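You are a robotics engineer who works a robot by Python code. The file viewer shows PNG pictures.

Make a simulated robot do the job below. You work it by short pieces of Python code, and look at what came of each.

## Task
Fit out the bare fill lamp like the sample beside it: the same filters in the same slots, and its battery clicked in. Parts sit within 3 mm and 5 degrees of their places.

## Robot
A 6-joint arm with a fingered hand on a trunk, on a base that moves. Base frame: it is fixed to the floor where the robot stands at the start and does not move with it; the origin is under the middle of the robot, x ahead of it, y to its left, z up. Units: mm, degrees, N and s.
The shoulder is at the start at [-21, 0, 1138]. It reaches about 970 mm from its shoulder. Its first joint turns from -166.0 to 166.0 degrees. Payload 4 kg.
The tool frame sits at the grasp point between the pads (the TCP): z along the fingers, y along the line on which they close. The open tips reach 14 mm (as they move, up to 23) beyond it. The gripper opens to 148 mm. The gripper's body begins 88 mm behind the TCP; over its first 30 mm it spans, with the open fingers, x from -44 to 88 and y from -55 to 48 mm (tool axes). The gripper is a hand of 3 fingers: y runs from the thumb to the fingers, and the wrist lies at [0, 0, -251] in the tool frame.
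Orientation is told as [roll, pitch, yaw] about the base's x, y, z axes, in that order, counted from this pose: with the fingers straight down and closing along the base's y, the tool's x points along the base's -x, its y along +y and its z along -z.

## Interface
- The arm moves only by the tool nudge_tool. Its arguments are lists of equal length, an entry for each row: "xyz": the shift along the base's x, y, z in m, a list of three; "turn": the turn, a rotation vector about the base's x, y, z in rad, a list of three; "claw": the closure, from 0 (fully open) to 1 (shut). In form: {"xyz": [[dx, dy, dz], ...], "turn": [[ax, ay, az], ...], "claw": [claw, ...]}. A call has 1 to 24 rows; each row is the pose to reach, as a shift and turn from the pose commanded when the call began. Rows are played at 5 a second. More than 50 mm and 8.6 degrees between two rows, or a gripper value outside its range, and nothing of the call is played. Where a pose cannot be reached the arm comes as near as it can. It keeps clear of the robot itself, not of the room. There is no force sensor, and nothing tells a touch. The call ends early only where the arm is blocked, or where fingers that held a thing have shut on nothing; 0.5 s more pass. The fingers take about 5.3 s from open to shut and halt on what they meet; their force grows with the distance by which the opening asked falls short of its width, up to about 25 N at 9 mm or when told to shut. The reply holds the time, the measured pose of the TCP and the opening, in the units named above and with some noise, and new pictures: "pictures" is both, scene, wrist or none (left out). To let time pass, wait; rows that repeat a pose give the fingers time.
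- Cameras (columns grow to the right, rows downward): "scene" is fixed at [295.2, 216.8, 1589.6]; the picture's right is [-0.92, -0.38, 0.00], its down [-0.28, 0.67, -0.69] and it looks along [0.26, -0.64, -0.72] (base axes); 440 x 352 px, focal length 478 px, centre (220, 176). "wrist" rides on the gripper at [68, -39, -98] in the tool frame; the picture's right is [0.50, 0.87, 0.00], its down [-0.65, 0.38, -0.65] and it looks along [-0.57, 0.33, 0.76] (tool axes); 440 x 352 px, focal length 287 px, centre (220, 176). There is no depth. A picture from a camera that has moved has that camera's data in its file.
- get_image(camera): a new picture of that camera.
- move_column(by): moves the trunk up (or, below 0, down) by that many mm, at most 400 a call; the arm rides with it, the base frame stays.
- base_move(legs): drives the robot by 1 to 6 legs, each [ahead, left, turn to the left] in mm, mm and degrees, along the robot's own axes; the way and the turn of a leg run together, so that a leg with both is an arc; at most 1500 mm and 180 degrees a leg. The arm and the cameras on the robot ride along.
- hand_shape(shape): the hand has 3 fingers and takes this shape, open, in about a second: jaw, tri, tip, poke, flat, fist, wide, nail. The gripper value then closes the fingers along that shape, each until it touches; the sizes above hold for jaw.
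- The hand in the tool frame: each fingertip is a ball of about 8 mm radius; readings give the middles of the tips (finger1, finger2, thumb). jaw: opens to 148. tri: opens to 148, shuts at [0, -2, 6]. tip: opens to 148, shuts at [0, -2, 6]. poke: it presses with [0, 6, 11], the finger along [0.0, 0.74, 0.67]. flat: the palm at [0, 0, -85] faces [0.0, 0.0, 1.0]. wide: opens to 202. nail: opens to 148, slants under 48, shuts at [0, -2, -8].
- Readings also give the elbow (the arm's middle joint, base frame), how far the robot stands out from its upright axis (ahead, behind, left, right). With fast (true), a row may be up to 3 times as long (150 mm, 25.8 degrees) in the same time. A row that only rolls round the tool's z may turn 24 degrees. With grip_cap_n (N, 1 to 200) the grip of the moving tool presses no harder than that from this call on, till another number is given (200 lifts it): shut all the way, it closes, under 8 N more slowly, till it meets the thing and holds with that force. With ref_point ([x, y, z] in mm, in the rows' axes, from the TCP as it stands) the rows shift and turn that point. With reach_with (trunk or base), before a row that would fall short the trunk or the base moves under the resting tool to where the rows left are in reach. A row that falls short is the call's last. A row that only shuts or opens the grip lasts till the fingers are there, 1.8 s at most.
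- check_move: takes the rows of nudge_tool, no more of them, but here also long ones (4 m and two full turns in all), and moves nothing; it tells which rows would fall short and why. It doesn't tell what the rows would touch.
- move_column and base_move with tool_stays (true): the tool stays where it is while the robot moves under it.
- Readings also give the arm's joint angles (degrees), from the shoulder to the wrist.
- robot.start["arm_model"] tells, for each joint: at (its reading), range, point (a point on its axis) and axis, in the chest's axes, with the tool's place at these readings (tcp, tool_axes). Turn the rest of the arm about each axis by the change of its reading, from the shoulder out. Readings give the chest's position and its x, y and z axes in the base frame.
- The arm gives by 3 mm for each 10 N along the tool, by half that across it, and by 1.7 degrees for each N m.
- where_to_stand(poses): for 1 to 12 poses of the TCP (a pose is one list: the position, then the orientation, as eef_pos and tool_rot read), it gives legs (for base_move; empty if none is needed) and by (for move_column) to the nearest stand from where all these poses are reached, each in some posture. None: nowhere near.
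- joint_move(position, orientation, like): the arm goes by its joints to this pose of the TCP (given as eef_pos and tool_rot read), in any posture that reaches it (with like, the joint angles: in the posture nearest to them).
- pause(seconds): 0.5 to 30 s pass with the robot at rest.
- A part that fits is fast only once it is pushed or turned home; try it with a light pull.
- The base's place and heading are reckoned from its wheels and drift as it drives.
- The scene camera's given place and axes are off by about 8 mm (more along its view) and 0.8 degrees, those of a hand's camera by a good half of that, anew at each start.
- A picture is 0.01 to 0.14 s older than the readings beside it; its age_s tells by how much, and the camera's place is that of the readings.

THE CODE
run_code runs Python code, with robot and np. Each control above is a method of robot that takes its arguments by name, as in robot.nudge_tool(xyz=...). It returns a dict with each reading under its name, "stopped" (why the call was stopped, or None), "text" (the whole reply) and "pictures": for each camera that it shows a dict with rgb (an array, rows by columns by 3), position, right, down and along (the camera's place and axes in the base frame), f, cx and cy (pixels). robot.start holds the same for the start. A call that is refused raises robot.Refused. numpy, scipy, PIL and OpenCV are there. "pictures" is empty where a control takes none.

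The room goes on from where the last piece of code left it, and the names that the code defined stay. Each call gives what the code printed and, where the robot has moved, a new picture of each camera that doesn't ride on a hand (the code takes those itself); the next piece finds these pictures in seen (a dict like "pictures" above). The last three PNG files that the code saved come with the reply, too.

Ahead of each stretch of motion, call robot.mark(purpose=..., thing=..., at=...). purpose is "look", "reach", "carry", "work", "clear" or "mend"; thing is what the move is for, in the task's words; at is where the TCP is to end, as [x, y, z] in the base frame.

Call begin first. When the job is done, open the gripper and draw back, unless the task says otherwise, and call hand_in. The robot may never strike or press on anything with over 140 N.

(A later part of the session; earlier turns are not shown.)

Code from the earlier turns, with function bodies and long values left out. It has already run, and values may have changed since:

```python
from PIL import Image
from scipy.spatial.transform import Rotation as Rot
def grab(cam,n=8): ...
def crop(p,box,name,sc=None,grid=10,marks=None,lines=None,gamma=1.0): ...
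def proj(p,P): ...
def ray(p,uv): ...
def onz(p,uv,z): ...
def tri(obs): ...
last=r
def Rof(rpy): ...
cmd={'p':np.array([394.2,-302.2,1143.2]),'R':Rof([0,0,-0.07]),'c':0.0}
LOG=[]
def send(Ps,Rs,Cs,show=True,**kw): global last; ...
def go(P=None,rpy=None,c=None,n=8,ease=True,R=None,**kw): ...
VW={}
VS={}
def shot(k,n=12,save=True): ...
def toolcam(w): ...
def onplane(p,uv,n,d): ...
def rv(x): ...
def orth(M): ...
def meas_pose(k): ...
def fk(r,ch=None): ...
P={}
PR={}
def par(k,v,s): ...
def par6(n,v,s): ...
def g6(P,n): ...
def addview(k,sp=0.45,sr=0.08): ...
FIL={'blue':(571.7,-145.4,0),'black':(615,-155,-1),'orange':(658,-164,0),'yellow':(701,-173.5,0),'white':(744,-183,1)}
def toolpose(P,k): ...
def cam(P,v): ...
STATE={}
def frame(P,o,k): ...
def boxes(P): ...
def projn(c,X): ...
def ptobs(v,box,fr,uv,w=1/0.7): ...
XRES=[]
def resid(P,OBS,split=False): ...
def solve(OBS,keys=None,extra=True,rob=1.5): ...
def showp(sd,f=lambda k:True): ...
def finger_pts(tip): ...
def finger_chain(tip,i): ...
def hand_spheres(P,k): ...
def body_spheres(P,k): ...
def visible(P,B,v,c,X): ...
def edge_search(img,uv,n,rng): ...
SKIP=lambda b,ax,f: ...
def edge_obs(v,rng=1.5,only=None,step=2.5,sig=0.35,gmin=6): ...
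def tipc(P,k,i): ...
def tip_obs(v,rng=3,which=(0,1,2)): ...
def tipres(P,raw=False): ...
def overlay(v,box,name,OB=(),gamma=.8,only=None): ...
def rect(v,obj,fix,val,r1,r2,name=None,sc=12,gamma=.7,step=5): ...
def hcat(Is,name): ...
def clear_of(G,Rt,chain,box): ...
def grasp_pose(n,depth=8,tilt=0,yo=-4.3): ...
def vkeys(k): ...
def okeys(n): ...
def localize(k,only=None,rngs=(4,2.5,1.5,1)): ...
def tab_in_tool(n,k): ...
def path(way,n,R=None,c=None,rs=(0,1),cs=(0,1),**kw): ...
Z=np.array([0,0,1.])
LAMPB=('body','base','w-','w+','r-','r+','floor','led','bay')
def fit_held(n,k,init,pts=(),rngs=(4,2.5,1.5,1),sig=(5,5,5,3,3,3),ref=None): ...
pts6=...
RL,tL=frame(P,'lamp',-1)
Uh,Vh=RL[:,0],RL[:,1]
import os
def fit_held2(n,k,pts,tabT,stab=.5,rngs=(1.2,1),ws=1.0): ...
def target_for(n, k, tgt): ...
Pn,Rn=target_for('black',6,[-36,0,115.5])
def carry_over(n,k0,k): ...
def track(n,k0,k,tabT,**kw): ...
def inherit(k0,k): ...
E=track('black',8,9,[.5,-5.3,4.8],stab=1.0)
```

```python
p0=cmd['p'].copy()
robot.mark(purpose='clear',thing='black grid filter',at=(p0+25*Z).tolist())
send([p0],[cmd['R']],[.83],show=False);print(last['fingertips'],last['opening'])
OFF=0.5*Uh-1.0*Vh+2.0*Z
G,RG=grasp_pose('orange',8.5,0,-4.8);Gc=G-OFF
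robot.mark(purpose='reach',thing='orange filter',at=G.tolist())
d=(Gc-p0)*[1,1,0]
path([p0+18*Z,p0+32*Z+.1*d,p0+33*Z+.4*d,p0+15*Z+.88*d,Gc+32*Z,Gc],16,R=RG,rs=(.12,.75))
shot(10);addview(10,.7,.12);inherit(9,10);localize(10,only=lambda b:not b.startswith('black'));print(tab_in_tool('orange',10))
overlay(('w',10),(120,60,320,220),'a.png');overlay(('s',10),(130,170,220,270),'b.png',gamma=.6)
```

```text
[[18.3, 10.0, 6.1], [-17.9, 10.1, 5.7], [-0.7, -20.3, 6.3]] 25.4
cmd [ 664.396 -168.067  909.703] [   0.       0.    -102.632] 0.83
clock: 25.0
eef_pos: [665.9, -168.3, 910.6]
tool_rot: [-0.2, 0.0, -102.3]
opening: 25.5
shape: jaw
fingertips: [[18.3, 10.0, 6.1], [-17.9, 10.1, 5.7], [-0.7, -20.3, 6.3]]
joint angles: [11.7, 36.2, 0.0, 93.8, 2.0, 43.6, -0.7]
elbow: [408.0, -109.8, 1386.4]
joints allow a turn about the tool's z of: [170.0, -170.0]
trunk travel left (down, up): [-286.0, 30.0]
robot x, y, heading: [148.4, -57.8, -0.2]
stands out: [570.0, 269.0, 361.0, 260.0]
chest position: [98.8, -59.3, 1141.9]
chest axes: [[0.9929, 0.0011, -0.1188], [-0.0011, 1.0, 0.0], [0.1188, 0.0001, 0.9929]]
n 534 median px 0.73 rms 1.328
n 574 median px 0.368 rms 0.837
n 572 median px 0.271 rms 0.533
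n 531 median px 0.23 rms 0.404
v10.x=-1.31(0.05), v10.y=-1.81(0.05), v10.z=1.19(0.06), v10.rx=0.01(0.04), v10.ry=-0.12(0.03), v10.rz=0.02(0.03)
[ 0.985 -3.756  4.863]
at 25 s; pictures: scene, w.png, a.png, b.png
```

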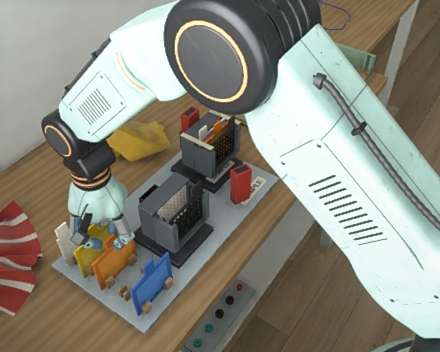

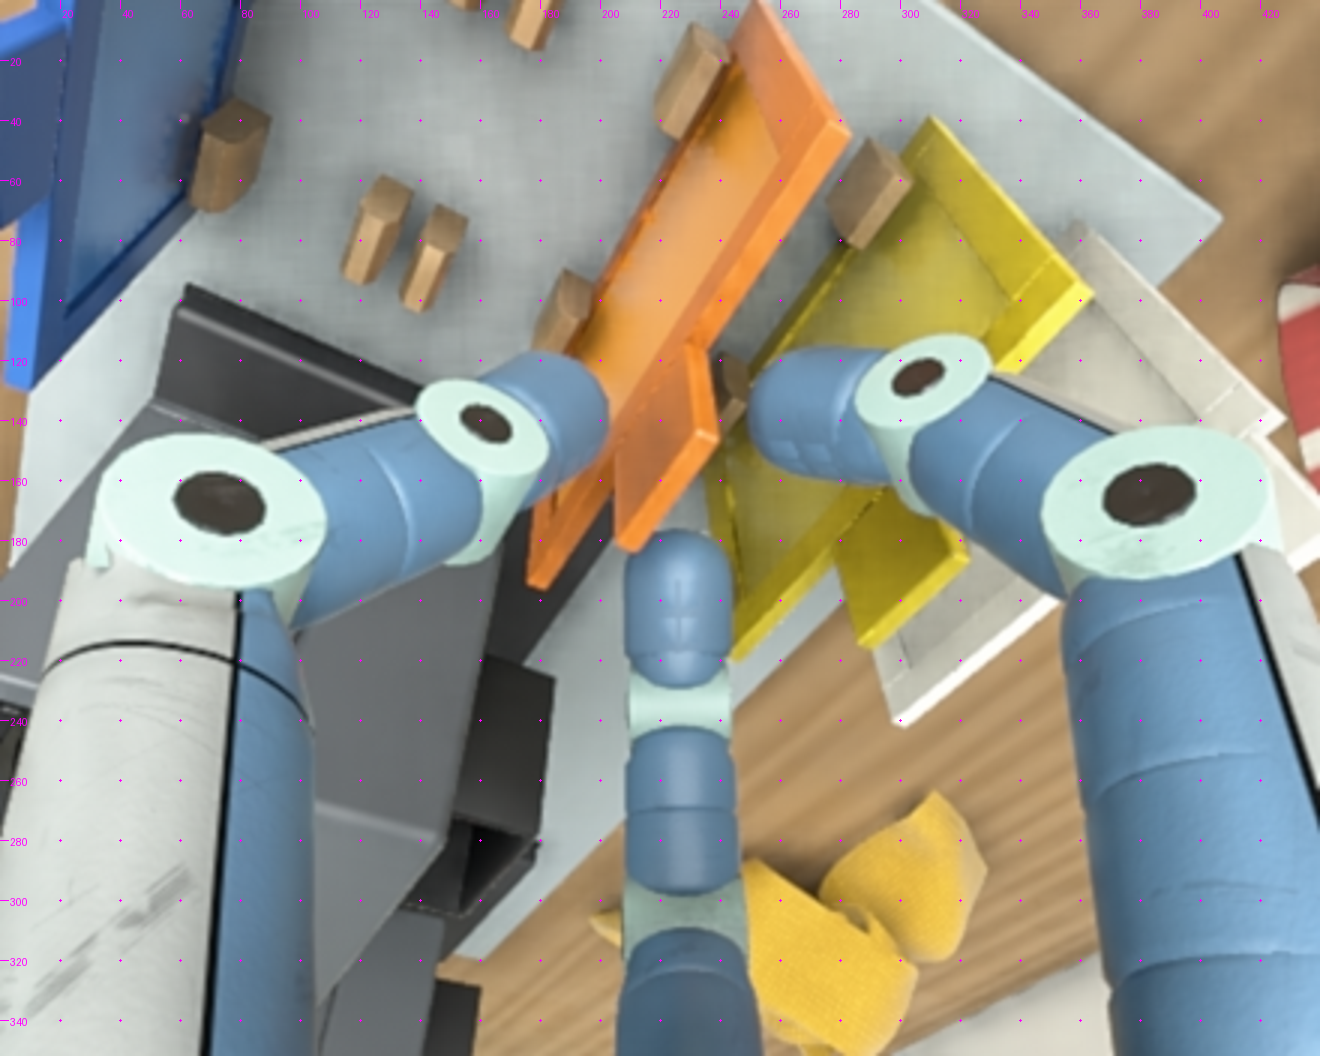

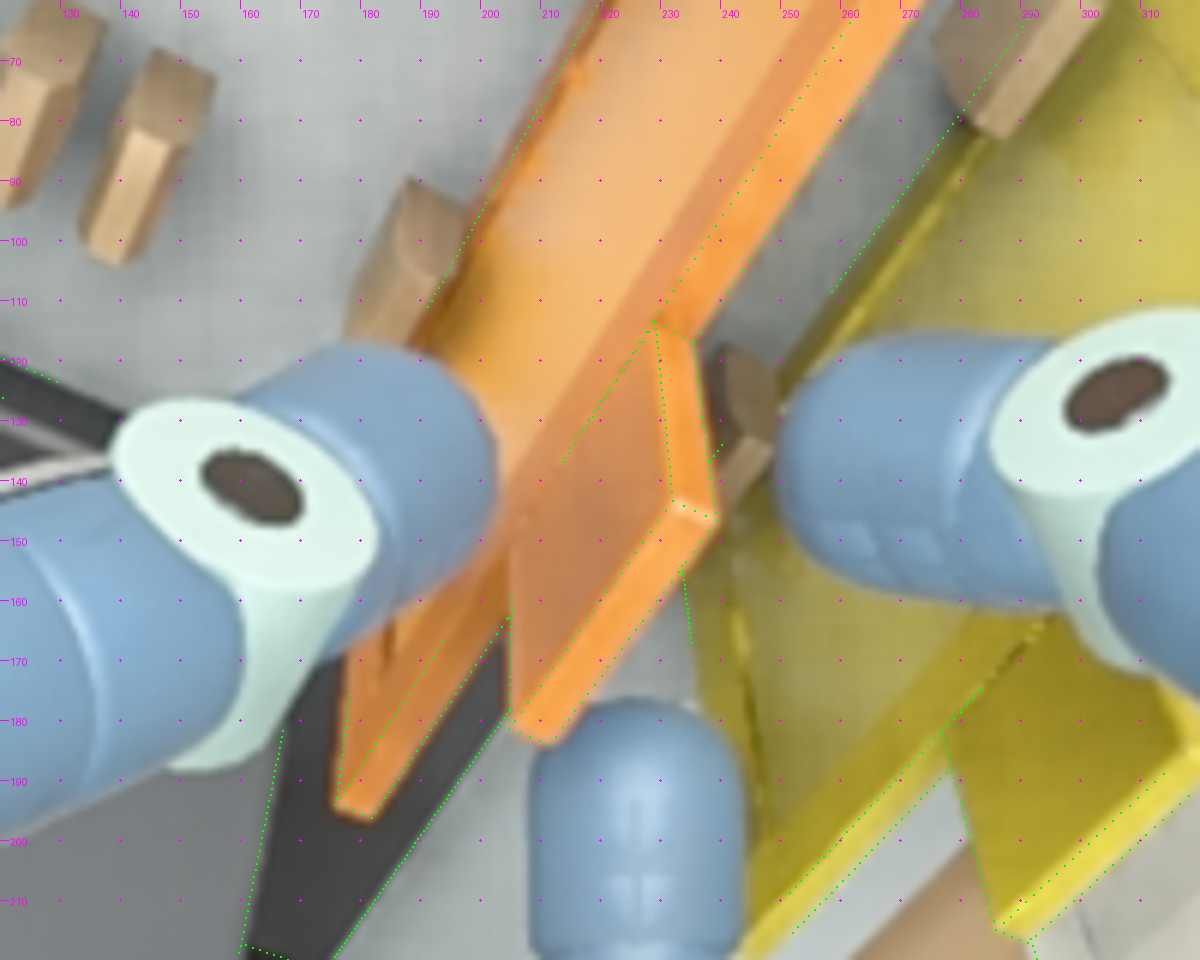

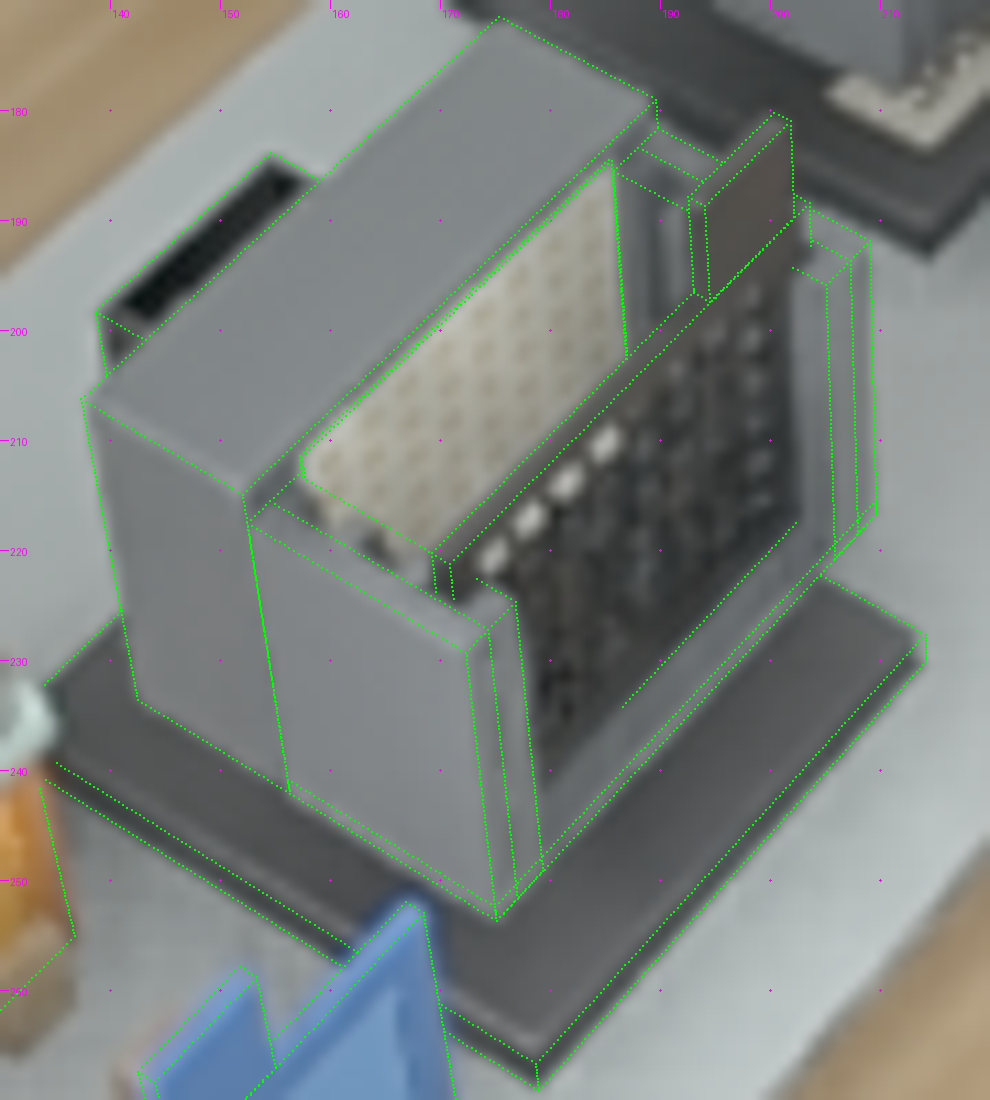

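```python
r=send([cmd['p']+0.6*Vh],[cmd['R']],[1.0],show=False,grip_cap_n=15);print(r['fingertips'],r['opening'])
shot(11,save=False);addview(11,.7,.12);inherit(10,11);localize(11,only=lambda b:not b.startswith(('black','orange')))
assert 3<r['opening']<9
p5,R5=toolpose(P,11);tabL=(p5+R5@[0.4,-5.3,5]-tL)@RL;print(tabL)
d=(-22-tabL[0])*Uh+(0-tabL[1])*Vh;p0=cmd['p'].copy()
robot.mark(purpose='carry',thing='orange filter',at=(p0+d+44*Z).tolist())
path([p0+50*Z,p0+105*Z,p0+132*Z+d*.1,p0+140*Z+d*.35,p0+136*Z+d*.8,p0+d+124*Z],18)
shot(12);addview(12,.7,.12);inherit(11,12)
crop(VS[12],(130,110,250,260),'a.png',gamma=.7)
```

```text
[[6.7, 4.7, 4.3], [-5.6, 5.2, 4.5], [-0.5, -9.6, 4.6]] 6.2
n 420 median px 0.306 rms 0.965
n 449 median px 0.273 rms 0.665
n 443 median px 0.226 rms 0.546
n 387 median px 0.184 rms 0.38
v11.x=-0.95(0.08), v11.y=-1.54(0.05), v11.z=0.64(0.05), v11.rx=-0.10(0.04), v11.ry=-0.07(0.04), v11.rz=0.00(0.03)
[ 35.438 126.603  94.433]
cmd [ 580.794 -278.46  1033.703] [   0.       0.    -102.632] 1.0
clock: 28.1
eef_pos: [662.9, -168.4, 983.4]
tool_rot: [-0.1, 0.0, -102.3]
opening: 0.0
shape: jaw
fingertips: [[5.7, 4.0, 5.7], [-6.5, 4.1, 6.6], [-0.1, -7.3, 6.9]]
joint angles: [11.9, 29.5, 0.0, 92.0, 1.8, 51.9, -0.6]
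elbow: [376.5, -104.3, 1417.5]
joints allow a turn about the tool's z of: [170.0, -170.0]
trunk travel left (down, up): [-286.0, 31.0]
robot x, y, heading: [148.4, -57.8, -0.2]
stands out: [568.0, 269.0, 361.0, 260.0]
chest position: [99.1, -60.0, 1141.9]
chest axes: [[0.993, 0.0011, -0.1185], [-0.0011, 1.0, -0.0001], [0.1185, 0.0002, 0.993]]
stopped in row 7: the held thing left the tool; the commanded pose is now the measured one
at 28 s; pictures: scene, w.png, a.png
```

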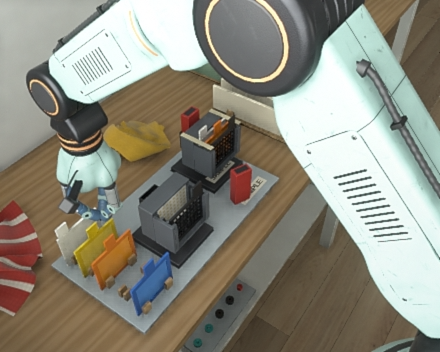

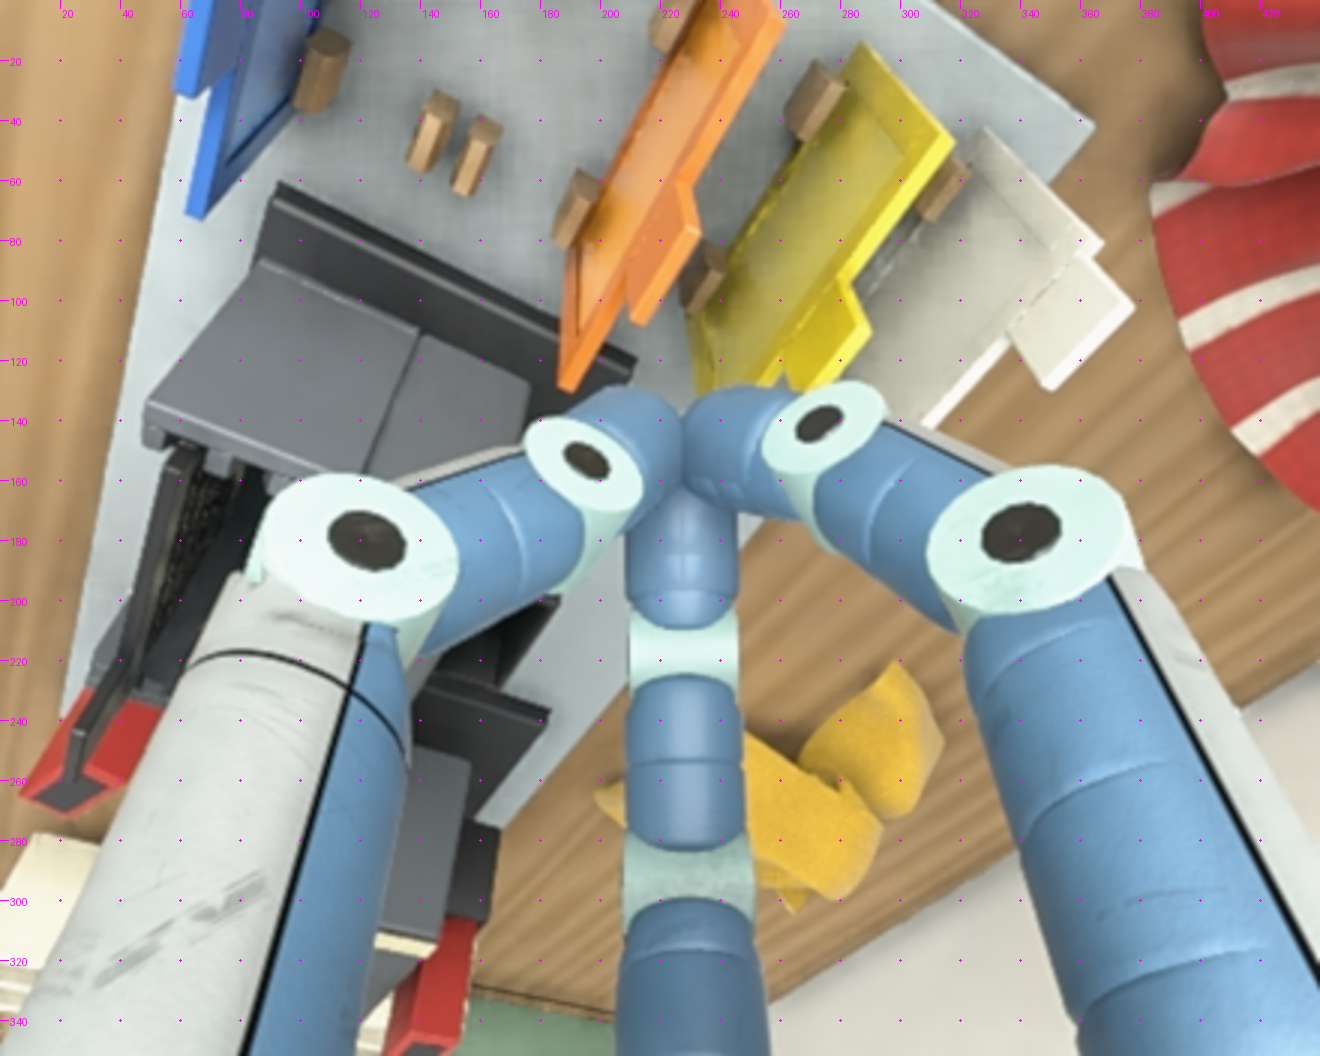

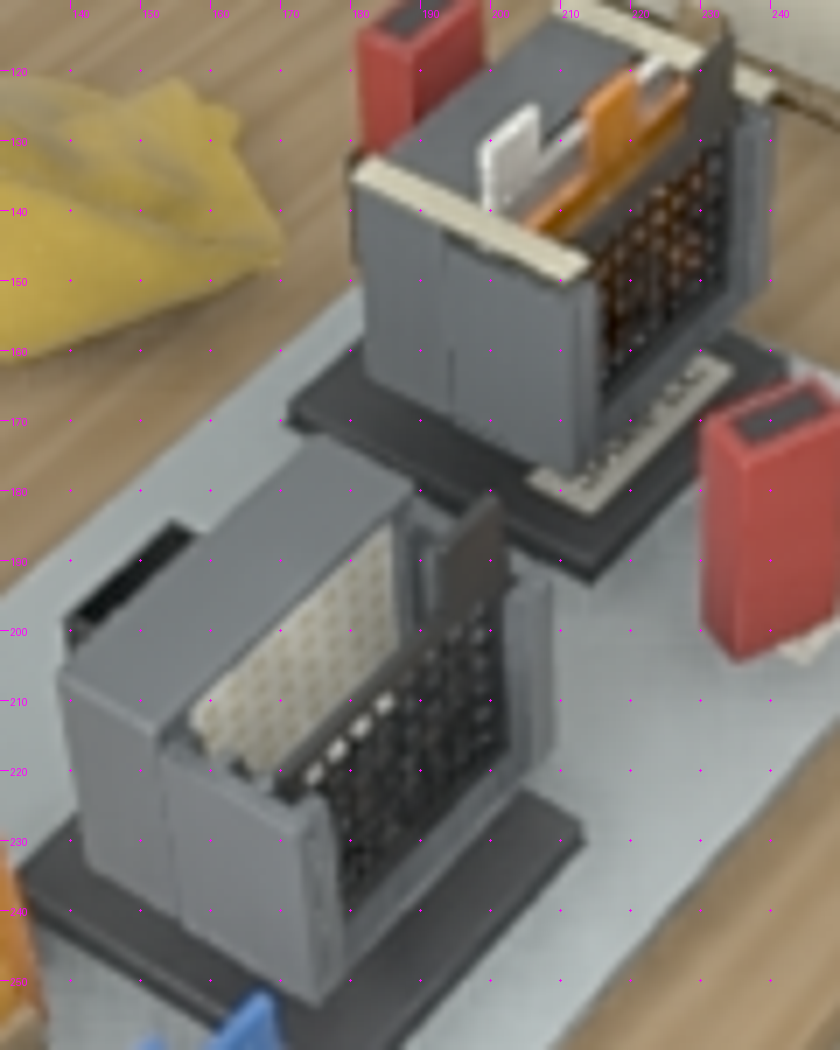

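```python
for c,r in LOG[-12:]: print(r['clock'],c['c'],r['opening'],r['fingertips'],r['eef_pos'])
localize(12,only=lambda b:not b.startswith(('black','orange')))
overlay(('w',11),(120,0,320,220),'a.png');overlay(('w',12),(150,0,300,150),'b.png')
```

```text
4.4 0.4 93.1 [[45.9, 25.5, 5.4], [-45.7, 26.1, 6.1], [-0.4, -54.2, 6.2]] [505.9, -243.0, 1076.3]
7.1 0.8 30.4 [[15.2, 7.2, 4.4], [-14.9, 8.6, 4.8], [-0.3, -21.4, 4.6]] [606.5, -186.6, 962.9]
8.8 0.84 23.5 [[17.1, 9.9, 6.0], [-17.0, 10.1, 6.1], [-0.4, -19.9, 5.8]] [613.9, -189.6, 912.6]
11.6 1.0 5.0 [[5.2, 1.3, 5.6], [-5.9, 2.3, 4.6], [0.5, -12.5, 4.9]] [612.7, -189.7, 911.4]
15.6 1.0 5.1 [[5.2, 1.3, 5.6], [-5.9, 2.3, 4.6], [0.5, -12.5, 4.9]] [559.0, -307.9, 1034.2]
16.6 1.0 5.1 [[5.2, 1.3, 5.6], [-5.9, 2.3, 4.6], [0.5, -12.5, 4.9]] [559.1, -309.1, 1028.5]
17.9 1.0 5.1 [[5.2, 1.3, 5.6], [-5.9, 2.3, 4.6], [0.5, -12.5, 4.9]] [559.7, -309.2, 1015.7]
20.2 1.0 5.1 [[5.2, 1.3, 5.6], [-5.9, 2.3, 4.6], [0.5, -12.5, 4.9]] [559.3, -307.3, 955.4]
21.4 0.83 25.4 [[18.3, 10.0, 6.1], [-17.9, 10.1, 5.7], [-0.7, -20.3, 6.3]] [559.3, -307.2, 955.7]
25.0 0.83 25.5 [[18.3, 10.0, 6.1], [-17.9, 10.1, 5.7], [-0.7, -20.3, 6.3]] [665.9, -168.3, 910.6]
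26.5 1.0 6.2 [[6.7, 4.7, 4.3], [-5.6, 5.2, 4.5], [-0.5, -9.6, 4.6]] [665.8, -168.2, 910.8]
28.1 1.0 0.0 [[5.7, 4.0, 5.7], [-6.5, 4.1, 6.6], [-0.1, -7.3, 6.9]] [662.9, -168.4, 983.4]
n 386 median px 0.347 rms 1.075
n 400 median px 0.208 rms 0.471
n 407 median px 0.196 rms 0.408
n 403 median px 0.188 rms 0.357
v12.x=1.21(0.13), v12.y=-1.03(0.10), v12.z=0.17(0.09), v12.rx=-0.09(0.05), v12.ry=-0.13(0.05), v12.rz=0.06(0.03)
at 28 s; pictures: a.png, b.png
```

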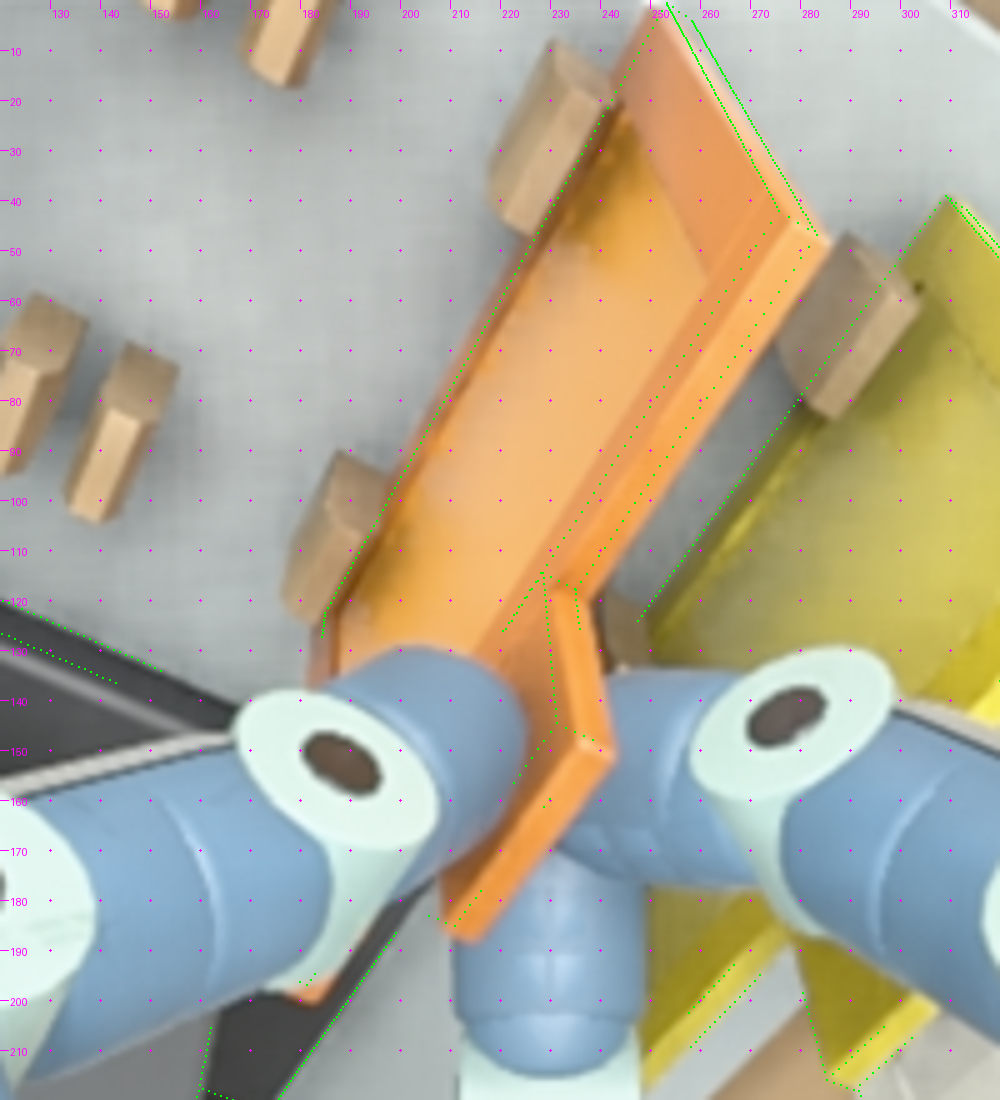

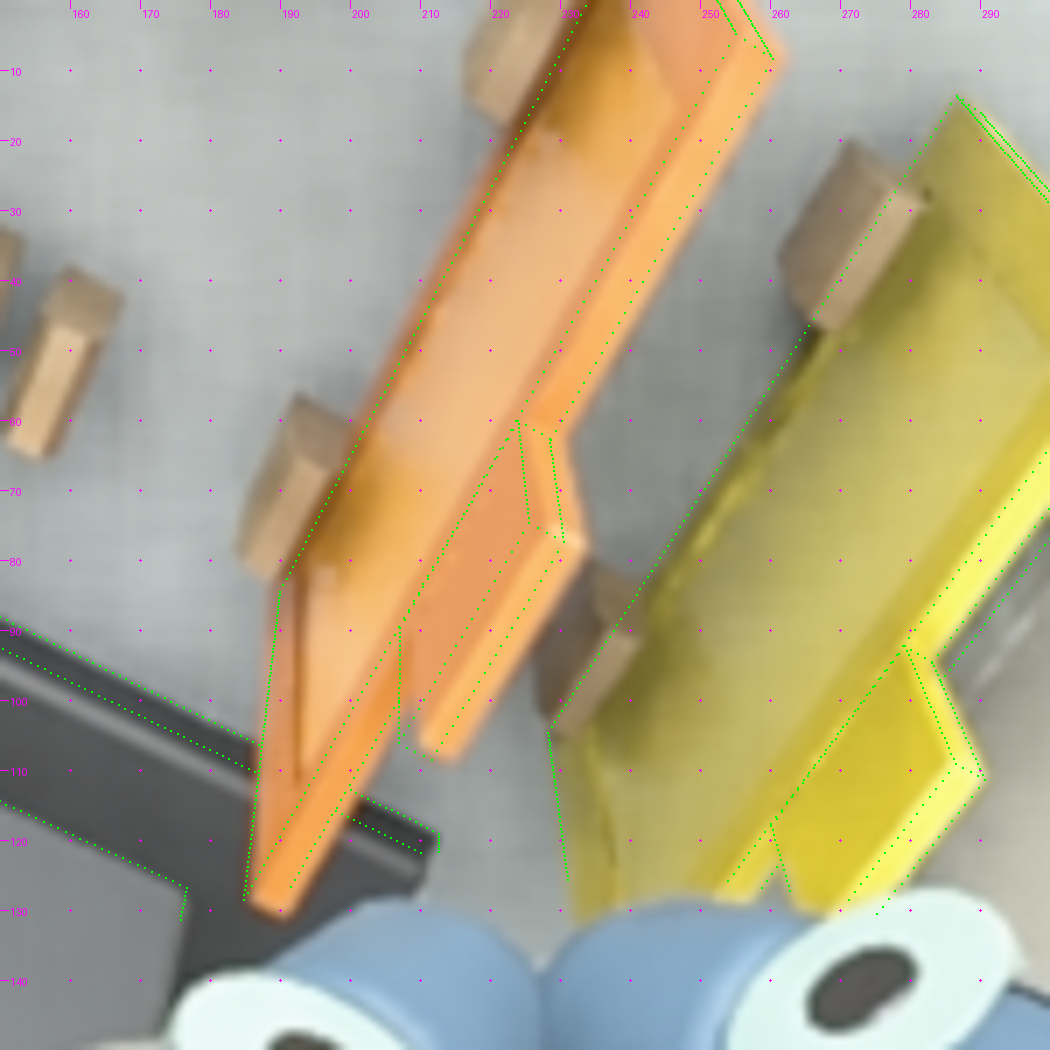

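```python
def fit_rack(n,k,rngs=(4,2.5,1.5,1)):
    keys=[n+'.'+a for a in('x','y','yaw','lean')]
    for a in keys[:2]:PR[a]=(P[a],1.0)
    for rng in rngs:
        E=edge_obs(('w',k),rng,only=lambda b:b in(n,n+'T'));sd=solve(E,keys,extra=False)
    showp(sd);return E
P_before=dict(P)
fit_rack('orange',11);print(tab_in_tool('orange',11));fit_rack('orange',12)
p12,R12=toolpose(P,12);cmd['p']=p12.copy();cmd['R']=R12.copy();cmd['c']=1.0
G,RG=grasp_pose('orange',10.5,0,-1.3)
robot.mark(purpose='mend',thing='orange filter',at=G.tolist())
path([G+35*Z,G],11,R=RG,c=.82,cs=(0,.35))
shot(13,save=False);addview(13,.7,.12);inherit(12,13);localize(13,only=lambda b:not b.startswith(('black','orange')));fit_rack('orange',13,(2,1));print(tab_in_tool('orange',13),toolpose(P,13)[0]-cmd['p'])
overlay(('w',13),(120,0,320,220),'a.png')
```

```text
n 113 median px 1.431 rms 2.07
n 98 median px 0.811 rms 1.387
n 93 median px 0.212 rms 0.625
n 87 median px 0.219 rms 0.375
orange.x=657.60(0.13), orange.y=-168.37(0.10), orange.yaw=-12.51(0.14), orange.lean=2.84(0.10)
[-0.199 -1.468  4.61 ]
n 114 median px 0.409 rms 1.255
n 107 median px 0.21 rms 0.665
n 113 median px 0.207 rms 0.3
n 111 median px 0.193 rms 0.279
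orange.x=656.84(0.15), orange.y=-166.78(0.11), orange.yaw=-12.97(0.18), orange.lean=3.05(0.11)
cmd [ 662.896 -168.166  909.59 ] [   0.       0.    -102.632] 0.82
clock: 30.6
eef_pos: [662.2, -167.8, 907.8]
tool_rot: [-0.2, 0.0, -102.3]
opening: 27.3
shape: jaw
fingertips: [[17.3, 11.0, 6.7], [-18.9, 10.8, 5.8], [0.8, -21.0, 5.2]]
joint angles: [11.7, 36.2, 0.0, 94.2, 2.0, 43.2, -0.7]
elbow: [409.5, -109.2, 1384.2]
joints allow a turn about the tool's z of: [170.0, -170.0]
trunk travel left (down, up): [-286.0, 31.0]
robot x, y, heading: [148.4, -57.8, -0.2]
stands out: [569.0, 269.0, 361.0, 260.0]
chest position: [99.4, -60.1, 1141.9]
chest axes: [[0.9929, 0.0011, -0.1188], [-0.0011, 1.0, 0.0], [0.1188, 0.0001, 0.9929]]
n 424 median px 0.462 rms 1.204
n 429 median px 0.235 rms 0.564
n 428 median px 0.201 rms 0.53
n 385 median px 0.175 rms 0.383
v13.x=0.14(0.08), v13.y=-0.71(0.05), v13.z=2.01(0.07), v13.rx=-0.04(0.05), v13.ry=-0.02(0.04), v13.rz=-0.03(0.04)
n 156 median px 0.232 rms 0.553
n 147 median px 0.175 rms 0.359
orange.x=656.62(0.12), orange.y=-166.72(0.08), orange.yaw=-13.05(0.12), orange.lean=3.20(0.09)
[ 0.743 -0.739  3.378] [-0.541 -0.632  0.859]
at 31 s; pictures: scene, a.png
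```

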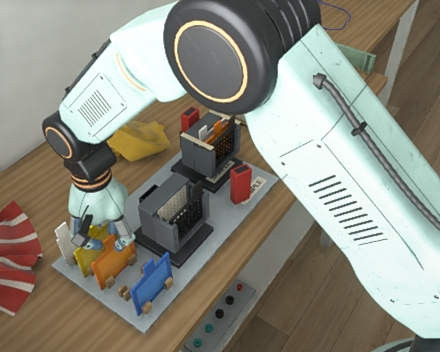

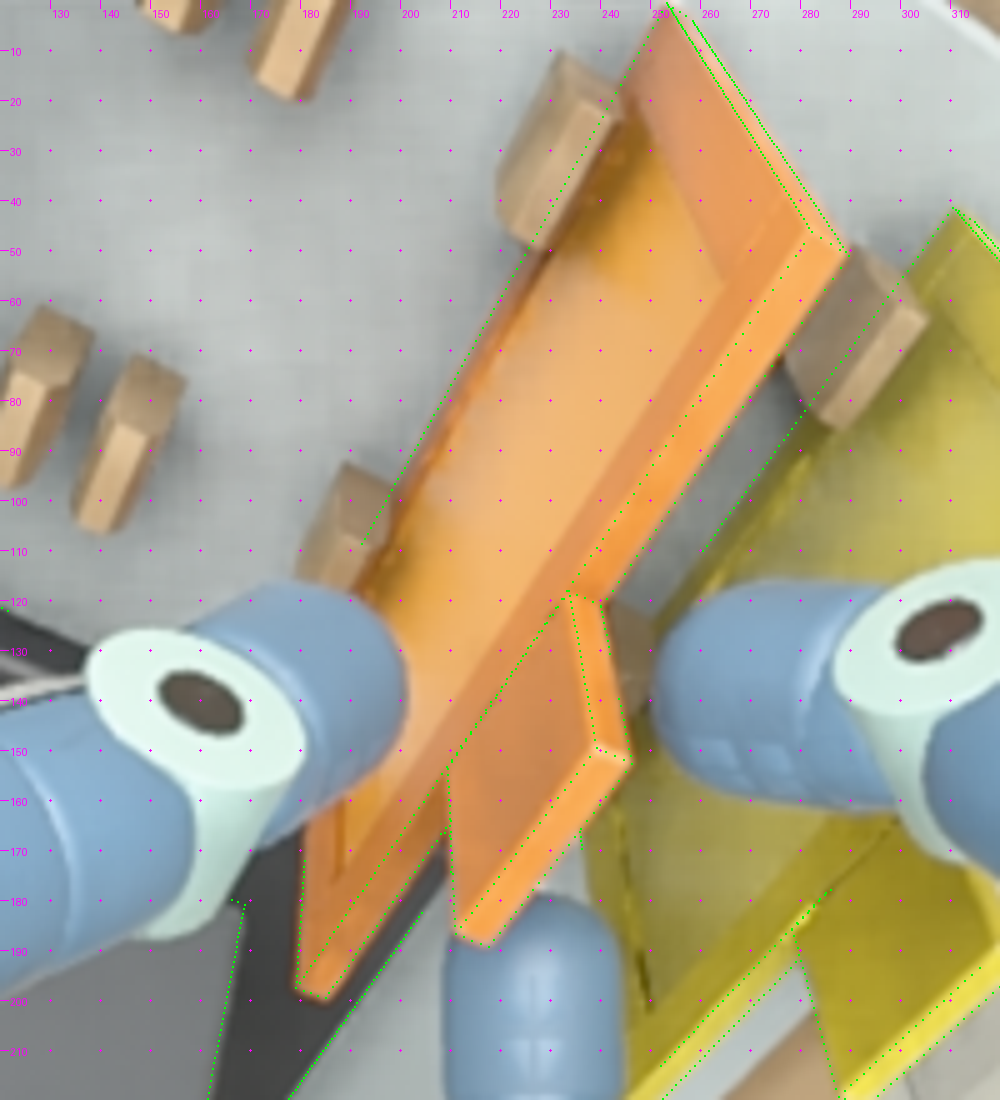

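```python
Pn=cmd['p']-1.0*Uh+0.4*Vh
send([Pn,Pn],[cmd['R']]*2,[.86,1.0],grip_cap_n=20)
shot(14,save=False);addview(14,.7,.12);inherit(13,14);localize(14,only=lambda b:not b.startswith(('black','orange')));P['orange.lean']=1.0;fit_rack('orange',14);print(tab_in_tool('orange',14),toolpose(P,14)[0]-cmd['p'])
overlay(('w',14),(120,0,320,220),'a.png')
```

```text
cmd [ 662.007 -167.557  909.59 ] [   0.       0.    -102.632] 1.0
clock: 32.3
eef_pos: [660.7, -166.1, 908.5]
tool_rot: [-0.3, 0.0, -102.3]
opening: 6.8
shape: jaw
fingertips: [[5.4, 5.2, 4.0], [-5.9, 4.8, 3.5], [-0.4, -9.1, 6.2]]
joint angles: [11.6, 36.1, 0.0, 94.3, 2.0, 43.2, -0.6]
elbow: [407.1, -108.6, 1386.8]
joints allow a turn about the tool's z of: [170.0, -170.0]
trunk travel left (down, up): [-286.0, 31.0]
robot x, y, heading: [148.4, -57.8, -0.2]
stands out: [568.0, 269.0, 361.0, 260.0]
chest position: [99.3, -60.1, 1141.9]
chest axes: [[0.9929, 0.0011, -0.1187], [-0.0011, 1.0, 0.0], [0.1187, 0.0001, 0.9929]]
n 465 median px 0.418 rms 1.341
n 472 median px 0.256 rms 0.591
n 470 median px 0.254 rms 0.491
n 444 median px 0.224 rms 0.385
v14.x=0.59(0.08), v14.y=-1.44(0.05), v14.z=1.11(0.05), v14.rx=-0.08(0.04), v14.ry=-0.03(0.04), v14.rz=-0.07(0.04)
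n 121 median px 1.238 rms 2.058
n 105 median px 0.297 rms 0.885
n 104 median px 0.174 rms 0.467
n 116 median px 0.176 rms 0.425
orange.x=657.53(0.16), orange.y=-167.31(0.10), orange.yaw=-12.79(0.15), orange.lean=1.63(0.11)
[-0.391 -1.496  2.761] [-0.288 -0.29   0.347]
at 32 s; pictures: scene, a.png
```

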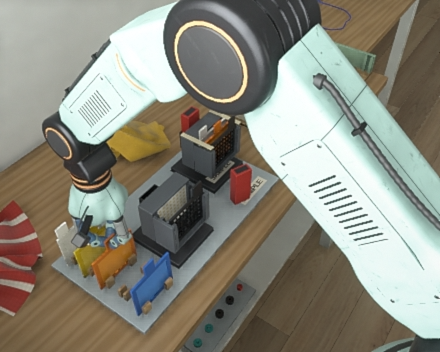

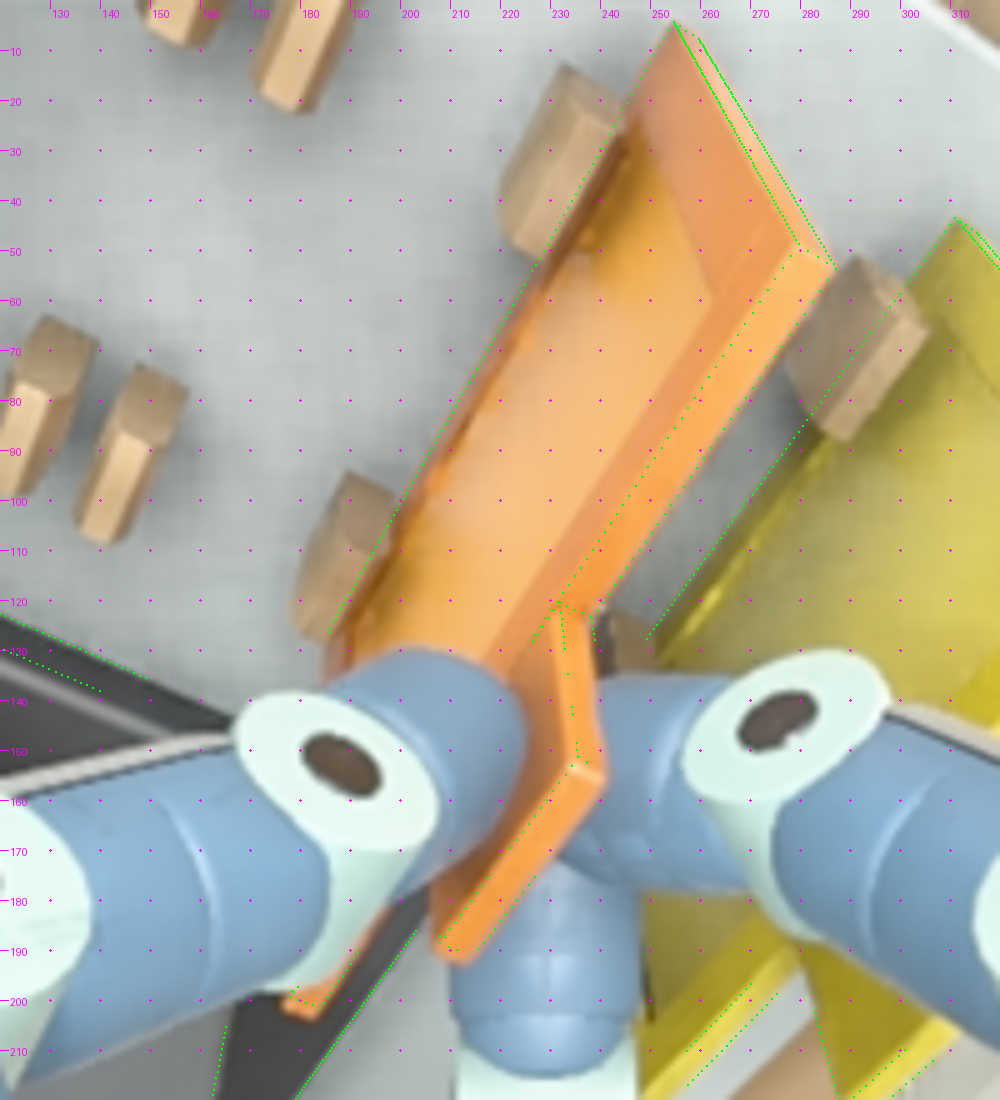

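```python
p0=cmd['p'].copy()
robot.mark(purpose='carry',thing='orange filter',at=(tL+RL@[-20,0,143]).tolist())
send([p0-1.2*Uh,p0-2*Uh+1*Z,p0-2*Uh+4*Z,p0-2*Uh+8*Z,p0-2*Uh+12*Z],[cmd['R']]*5,[1]*5)
shot(15,save=False);addview(15,.7,.12);inherit(14,15)
crop(VW[14],(170,0,300,210),'t1.png');crop(VW[15],(170,0,300,210),'t2.png');hcat([Image.open('t%d.png'%i) for i in(1,2)],'a.png');os.remove('t1.png');os.remove('t2.png')
```

```text
cmd [ 660.056 -167.12   921.59 ] [   0.       0.    -102.632] 1
clock: 33.8
eef_pos: [659.7, -166.3, 922.2]
tool_rot: [-0.2, 0.0, -102.3]
opening: 6.9
shape: jaw
fingertips: [[5.1, 3.2, 4.3], [-6.7, 3.1, 4.4], [-0.7, -10.8, 5.3]]
joint angles: [11.6, 34.6, 0.0, 94.7, 2.0, 44.2, -0.6]
elbow: [402.2, -107.9, 1393.0]
joints allow a turn about the tool's z of: [170.0, -170.0]
trunk travel left (down, up): [-286.0, 31.0]
robot x, y, heading: [148.4, -57.8, -0.2]
stands out: [566.0, 269.0, 361.0, 260.0]
chest position: [99.4, -60.2, 1141.9]
chest axes: [[0.9929, 0.0011, -0.1187], [-0.0011, 1.0, 0.0], [0.1187, 0.0001, 0.9929]]
at 34 s; pictures: scene, a.png
```

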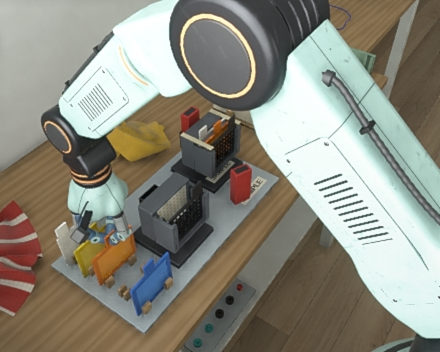

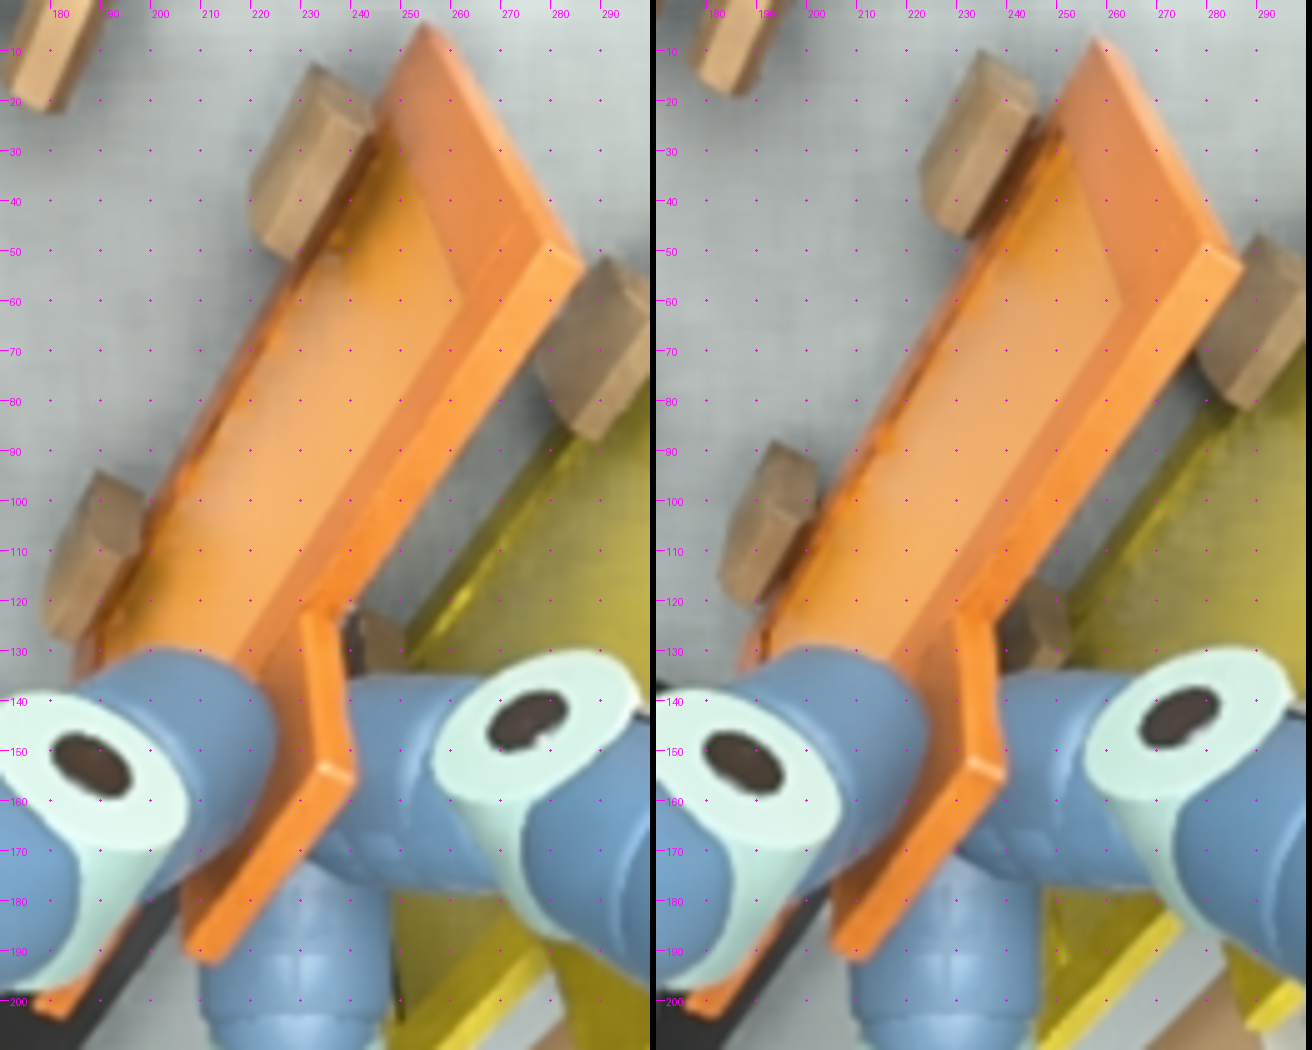

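```python
localize(15,only=lambda b:not b.startswith(('black','orange')))
carry_over('orange',14,15);E=fit_held2('orange',15,[],np.array([-.4,-1.9,2.8]),rngs=(4,2,1))
Pn,Rn=target_for('orange',15,[-21,0,126]);p0=cmd['p'].copy();d=(Pn-p0)*[1,1,0];h=Pn[2]-p0[2];print(d,h)
r=path([p0+40*Z,p0+(h-20)*Z,p0+(h+6)*Z+d*.1,p0+(h+14)*Z+d*.35,p0+(h+10)*Z+d*.8,Pn],22,R=Rn,rs=(.2,.9))
if not r['stopped']:
    E=track('orange',15,16,[-.4,-1.9,2.8],rngs=(3,1.5,1))
    overlay(('w',16),(160,0,330,210),'a.png',E,gamma=.8);overlay(('s',16),(140,140,220,245),'b.png',E,gamma=.7)
```

```text
n 489 median px 0.254 rms 0.749
n 484 median px 0.215 rms 0.599
n 472 median px 0.208 rms 0.487
n 442 median px 0.205 rms 0.398
v15.x=-0.23(0.08), v15.y=-0.68(0.05), v15.z=0.01(0.05), v15.rx=-0.02(0.04), v15.ry=-0.06(0.04), v15.rz=0.04(0.03)
n 156 median px 0.676 rms 1.061
n 158 median px 0.268 rms 0.863
n 142 median px 0.237 rms 0.406
horange15.x=34.18(0.15), horange15.y=125.93(0.16), horange15.z=13.34(0.26), horange15.rx=-0.66(0.17), horange15.ry=-0.34(0.10), horange15.rz=-0.65(0.12)
bottom corners [33.634 78.655 13.881] [ 34.717 173.214  12.8  ] grip pt [-0.22  -2.575  1.349]
[ -81.063 -111.996    0.   ] 112.65479774220762
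cmd [ 578.993 -279.116 1034.245] [  -0.338    0.659 -101.979] 1.0
clock: 38.6
eef_pos: [578.5, -279.3, 1034.3]
tool_rot: [-0.6, 1.0, -101.8]
opening: 7.4
shape: jaw
fingertips: [[6.0, 3.2, 3.8], [-5.7, 4.1, 4.5], [-0.1, -11.3, 4.5]]
joint angles: [27.6, 20.5, 0.0, 99.2, 4.8, 55.2, -18.3]
elbow: [314.9, -135.9, 1454.7]
joints allow a turn about the tool's z of: [190.0, -150.0]
trunk travel left (down, up): [-286.0, 31.0]
robot x, y, heading: [148.4, -57.8, -0.2]
stands out: [489.0, 269.0, 361.0, 280.0]
chest position: [99.4, -60.1, 1141.9]
chest axes: [[0.9929, 0.0011, -0.1187], [-0.0011, 1.0, 0.0], [0.1187, 0.0001, 0.9929]]
n 227 median px 0.126 rms 0.567
n 225 median px 0.107 rms 0.328
n 225 median px 0.109 rms 0.316
n 224 median px 0.106 rms 0.29
v16.x=-0.13(0.26), v16.y=0.20(0.20), v16.z=-0.77(0.22), v16.rx=-0.05(0.06), v16.ry=-0.12(0.08), v16.rz=0.02(0.06)
expected (array([-21.05 ,   1.024, 125.007]), array([ 0.323, -0.046, -0.17 ]))
n 146 median px 0.469 rms 0.868
n 130 median px 0.358 rms 0.633
n 111 median px 0.329 rms 0.445
horange16.x=-20.63(0.18), horange16.y=0.95(0.21), horange16.z=124.57(0.23), horange16.rx=0.58(0.17), horange16.ry=-0.72(0.11), horange16.rz=-0.93(0.16)
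bottom corners [-21.39  -46.328 124.09 ] [-19.867  48.226 125.059] grip pt [-0.709 -3.283  1.789]
at 39 s; pictures: scene, a.png, b.png
```

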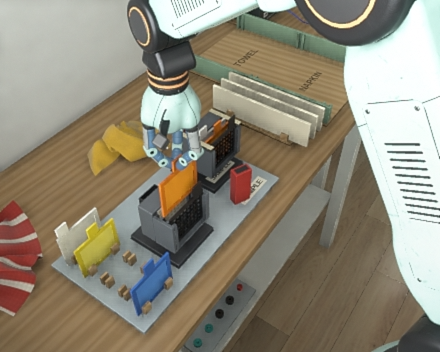

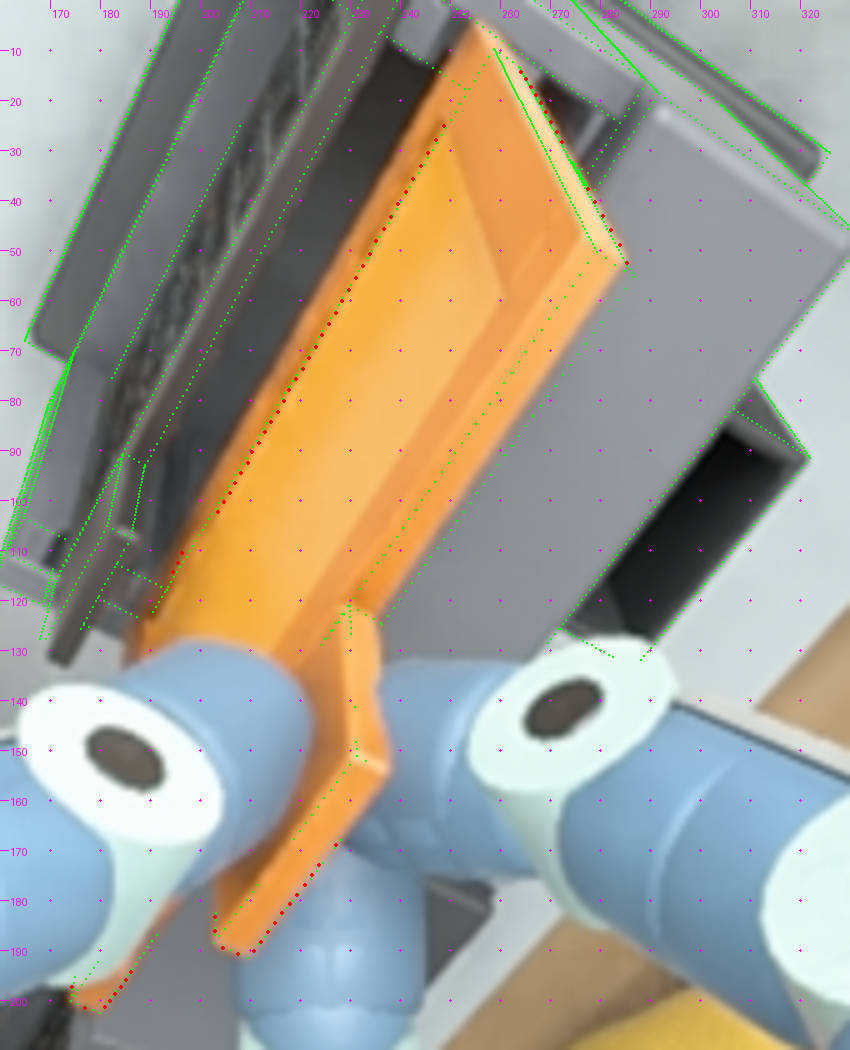

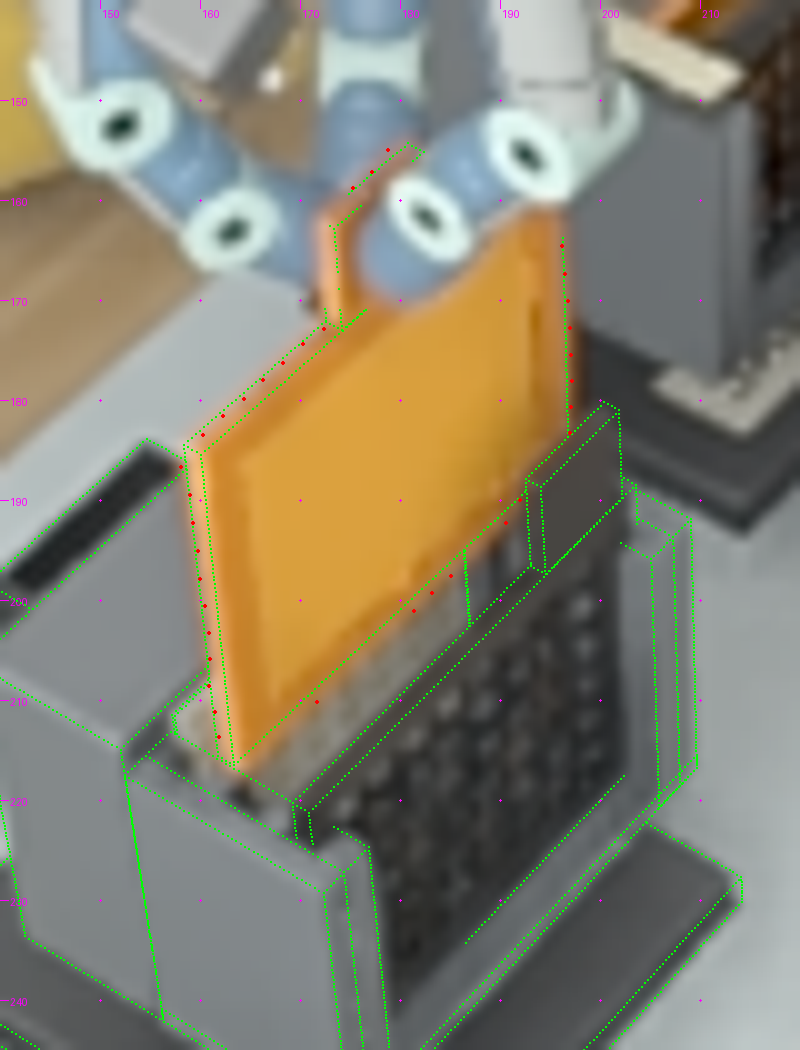

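```python
v=('w',16)
pts16=[(v,'orange',(0,1,0),(254.5,3.0)),(v,'orange',(1,1,1),(285.3,52.5)),(v,'orange',(0,0,1),(173.7,199.5)),(v,'orange',(1,0,1),(179.5,202.5)),(v,'orangeT',(1,1,1),(238.3,154.3)),(v,'orangeT',(0,0,1),(203,188.5)),(v,'orangeT',(1,0,1),(209.7,191.7))]
for a,b in zip(okeys('horange16'),(-23.5,1,124.5,0,1,-.7)):P[a]=b
solve([ptobs(*a) for a in pts16],okeys('horange16'),extra=False);print(g6(P,'horange16'))
E=fit_held2('orange',16,pts16,np.array([-.6,-3.0,2.6]),stab=.8,rngs=(1.3,1,1))
overlay(('w',16),(160,0,330,210),'a.png',E,gamma=.8);overlay(('s',16),(140,140,220,245),'b.png',E,gamma=.7)
```

```text
n 14 median px 0.169 rms 0.315
(array([-24.233,   2.349, 125.384]), array([ 1.032,  1.063, -0.255]))
n 178 median px 0.159 rms 0.37
n 171 median px 0.145 rms 0.282
n 172 median px 0.192 rms 0.293
horange16.x=-23.89(0.13), horange16.y=2.61(0.12), horange16.z=125.75(0.21), horange16.rx=1.06(0.12), horange16.ry=0.79(0.09), horange16.rz=-0.06(0.11)
bottom corners [-23.945 -44.666 124.867] [-23.837  49.889 126.624] grip pt [ 0.171 -4.026  0.652]
at 39 s; pictures: a.png, b.png
```

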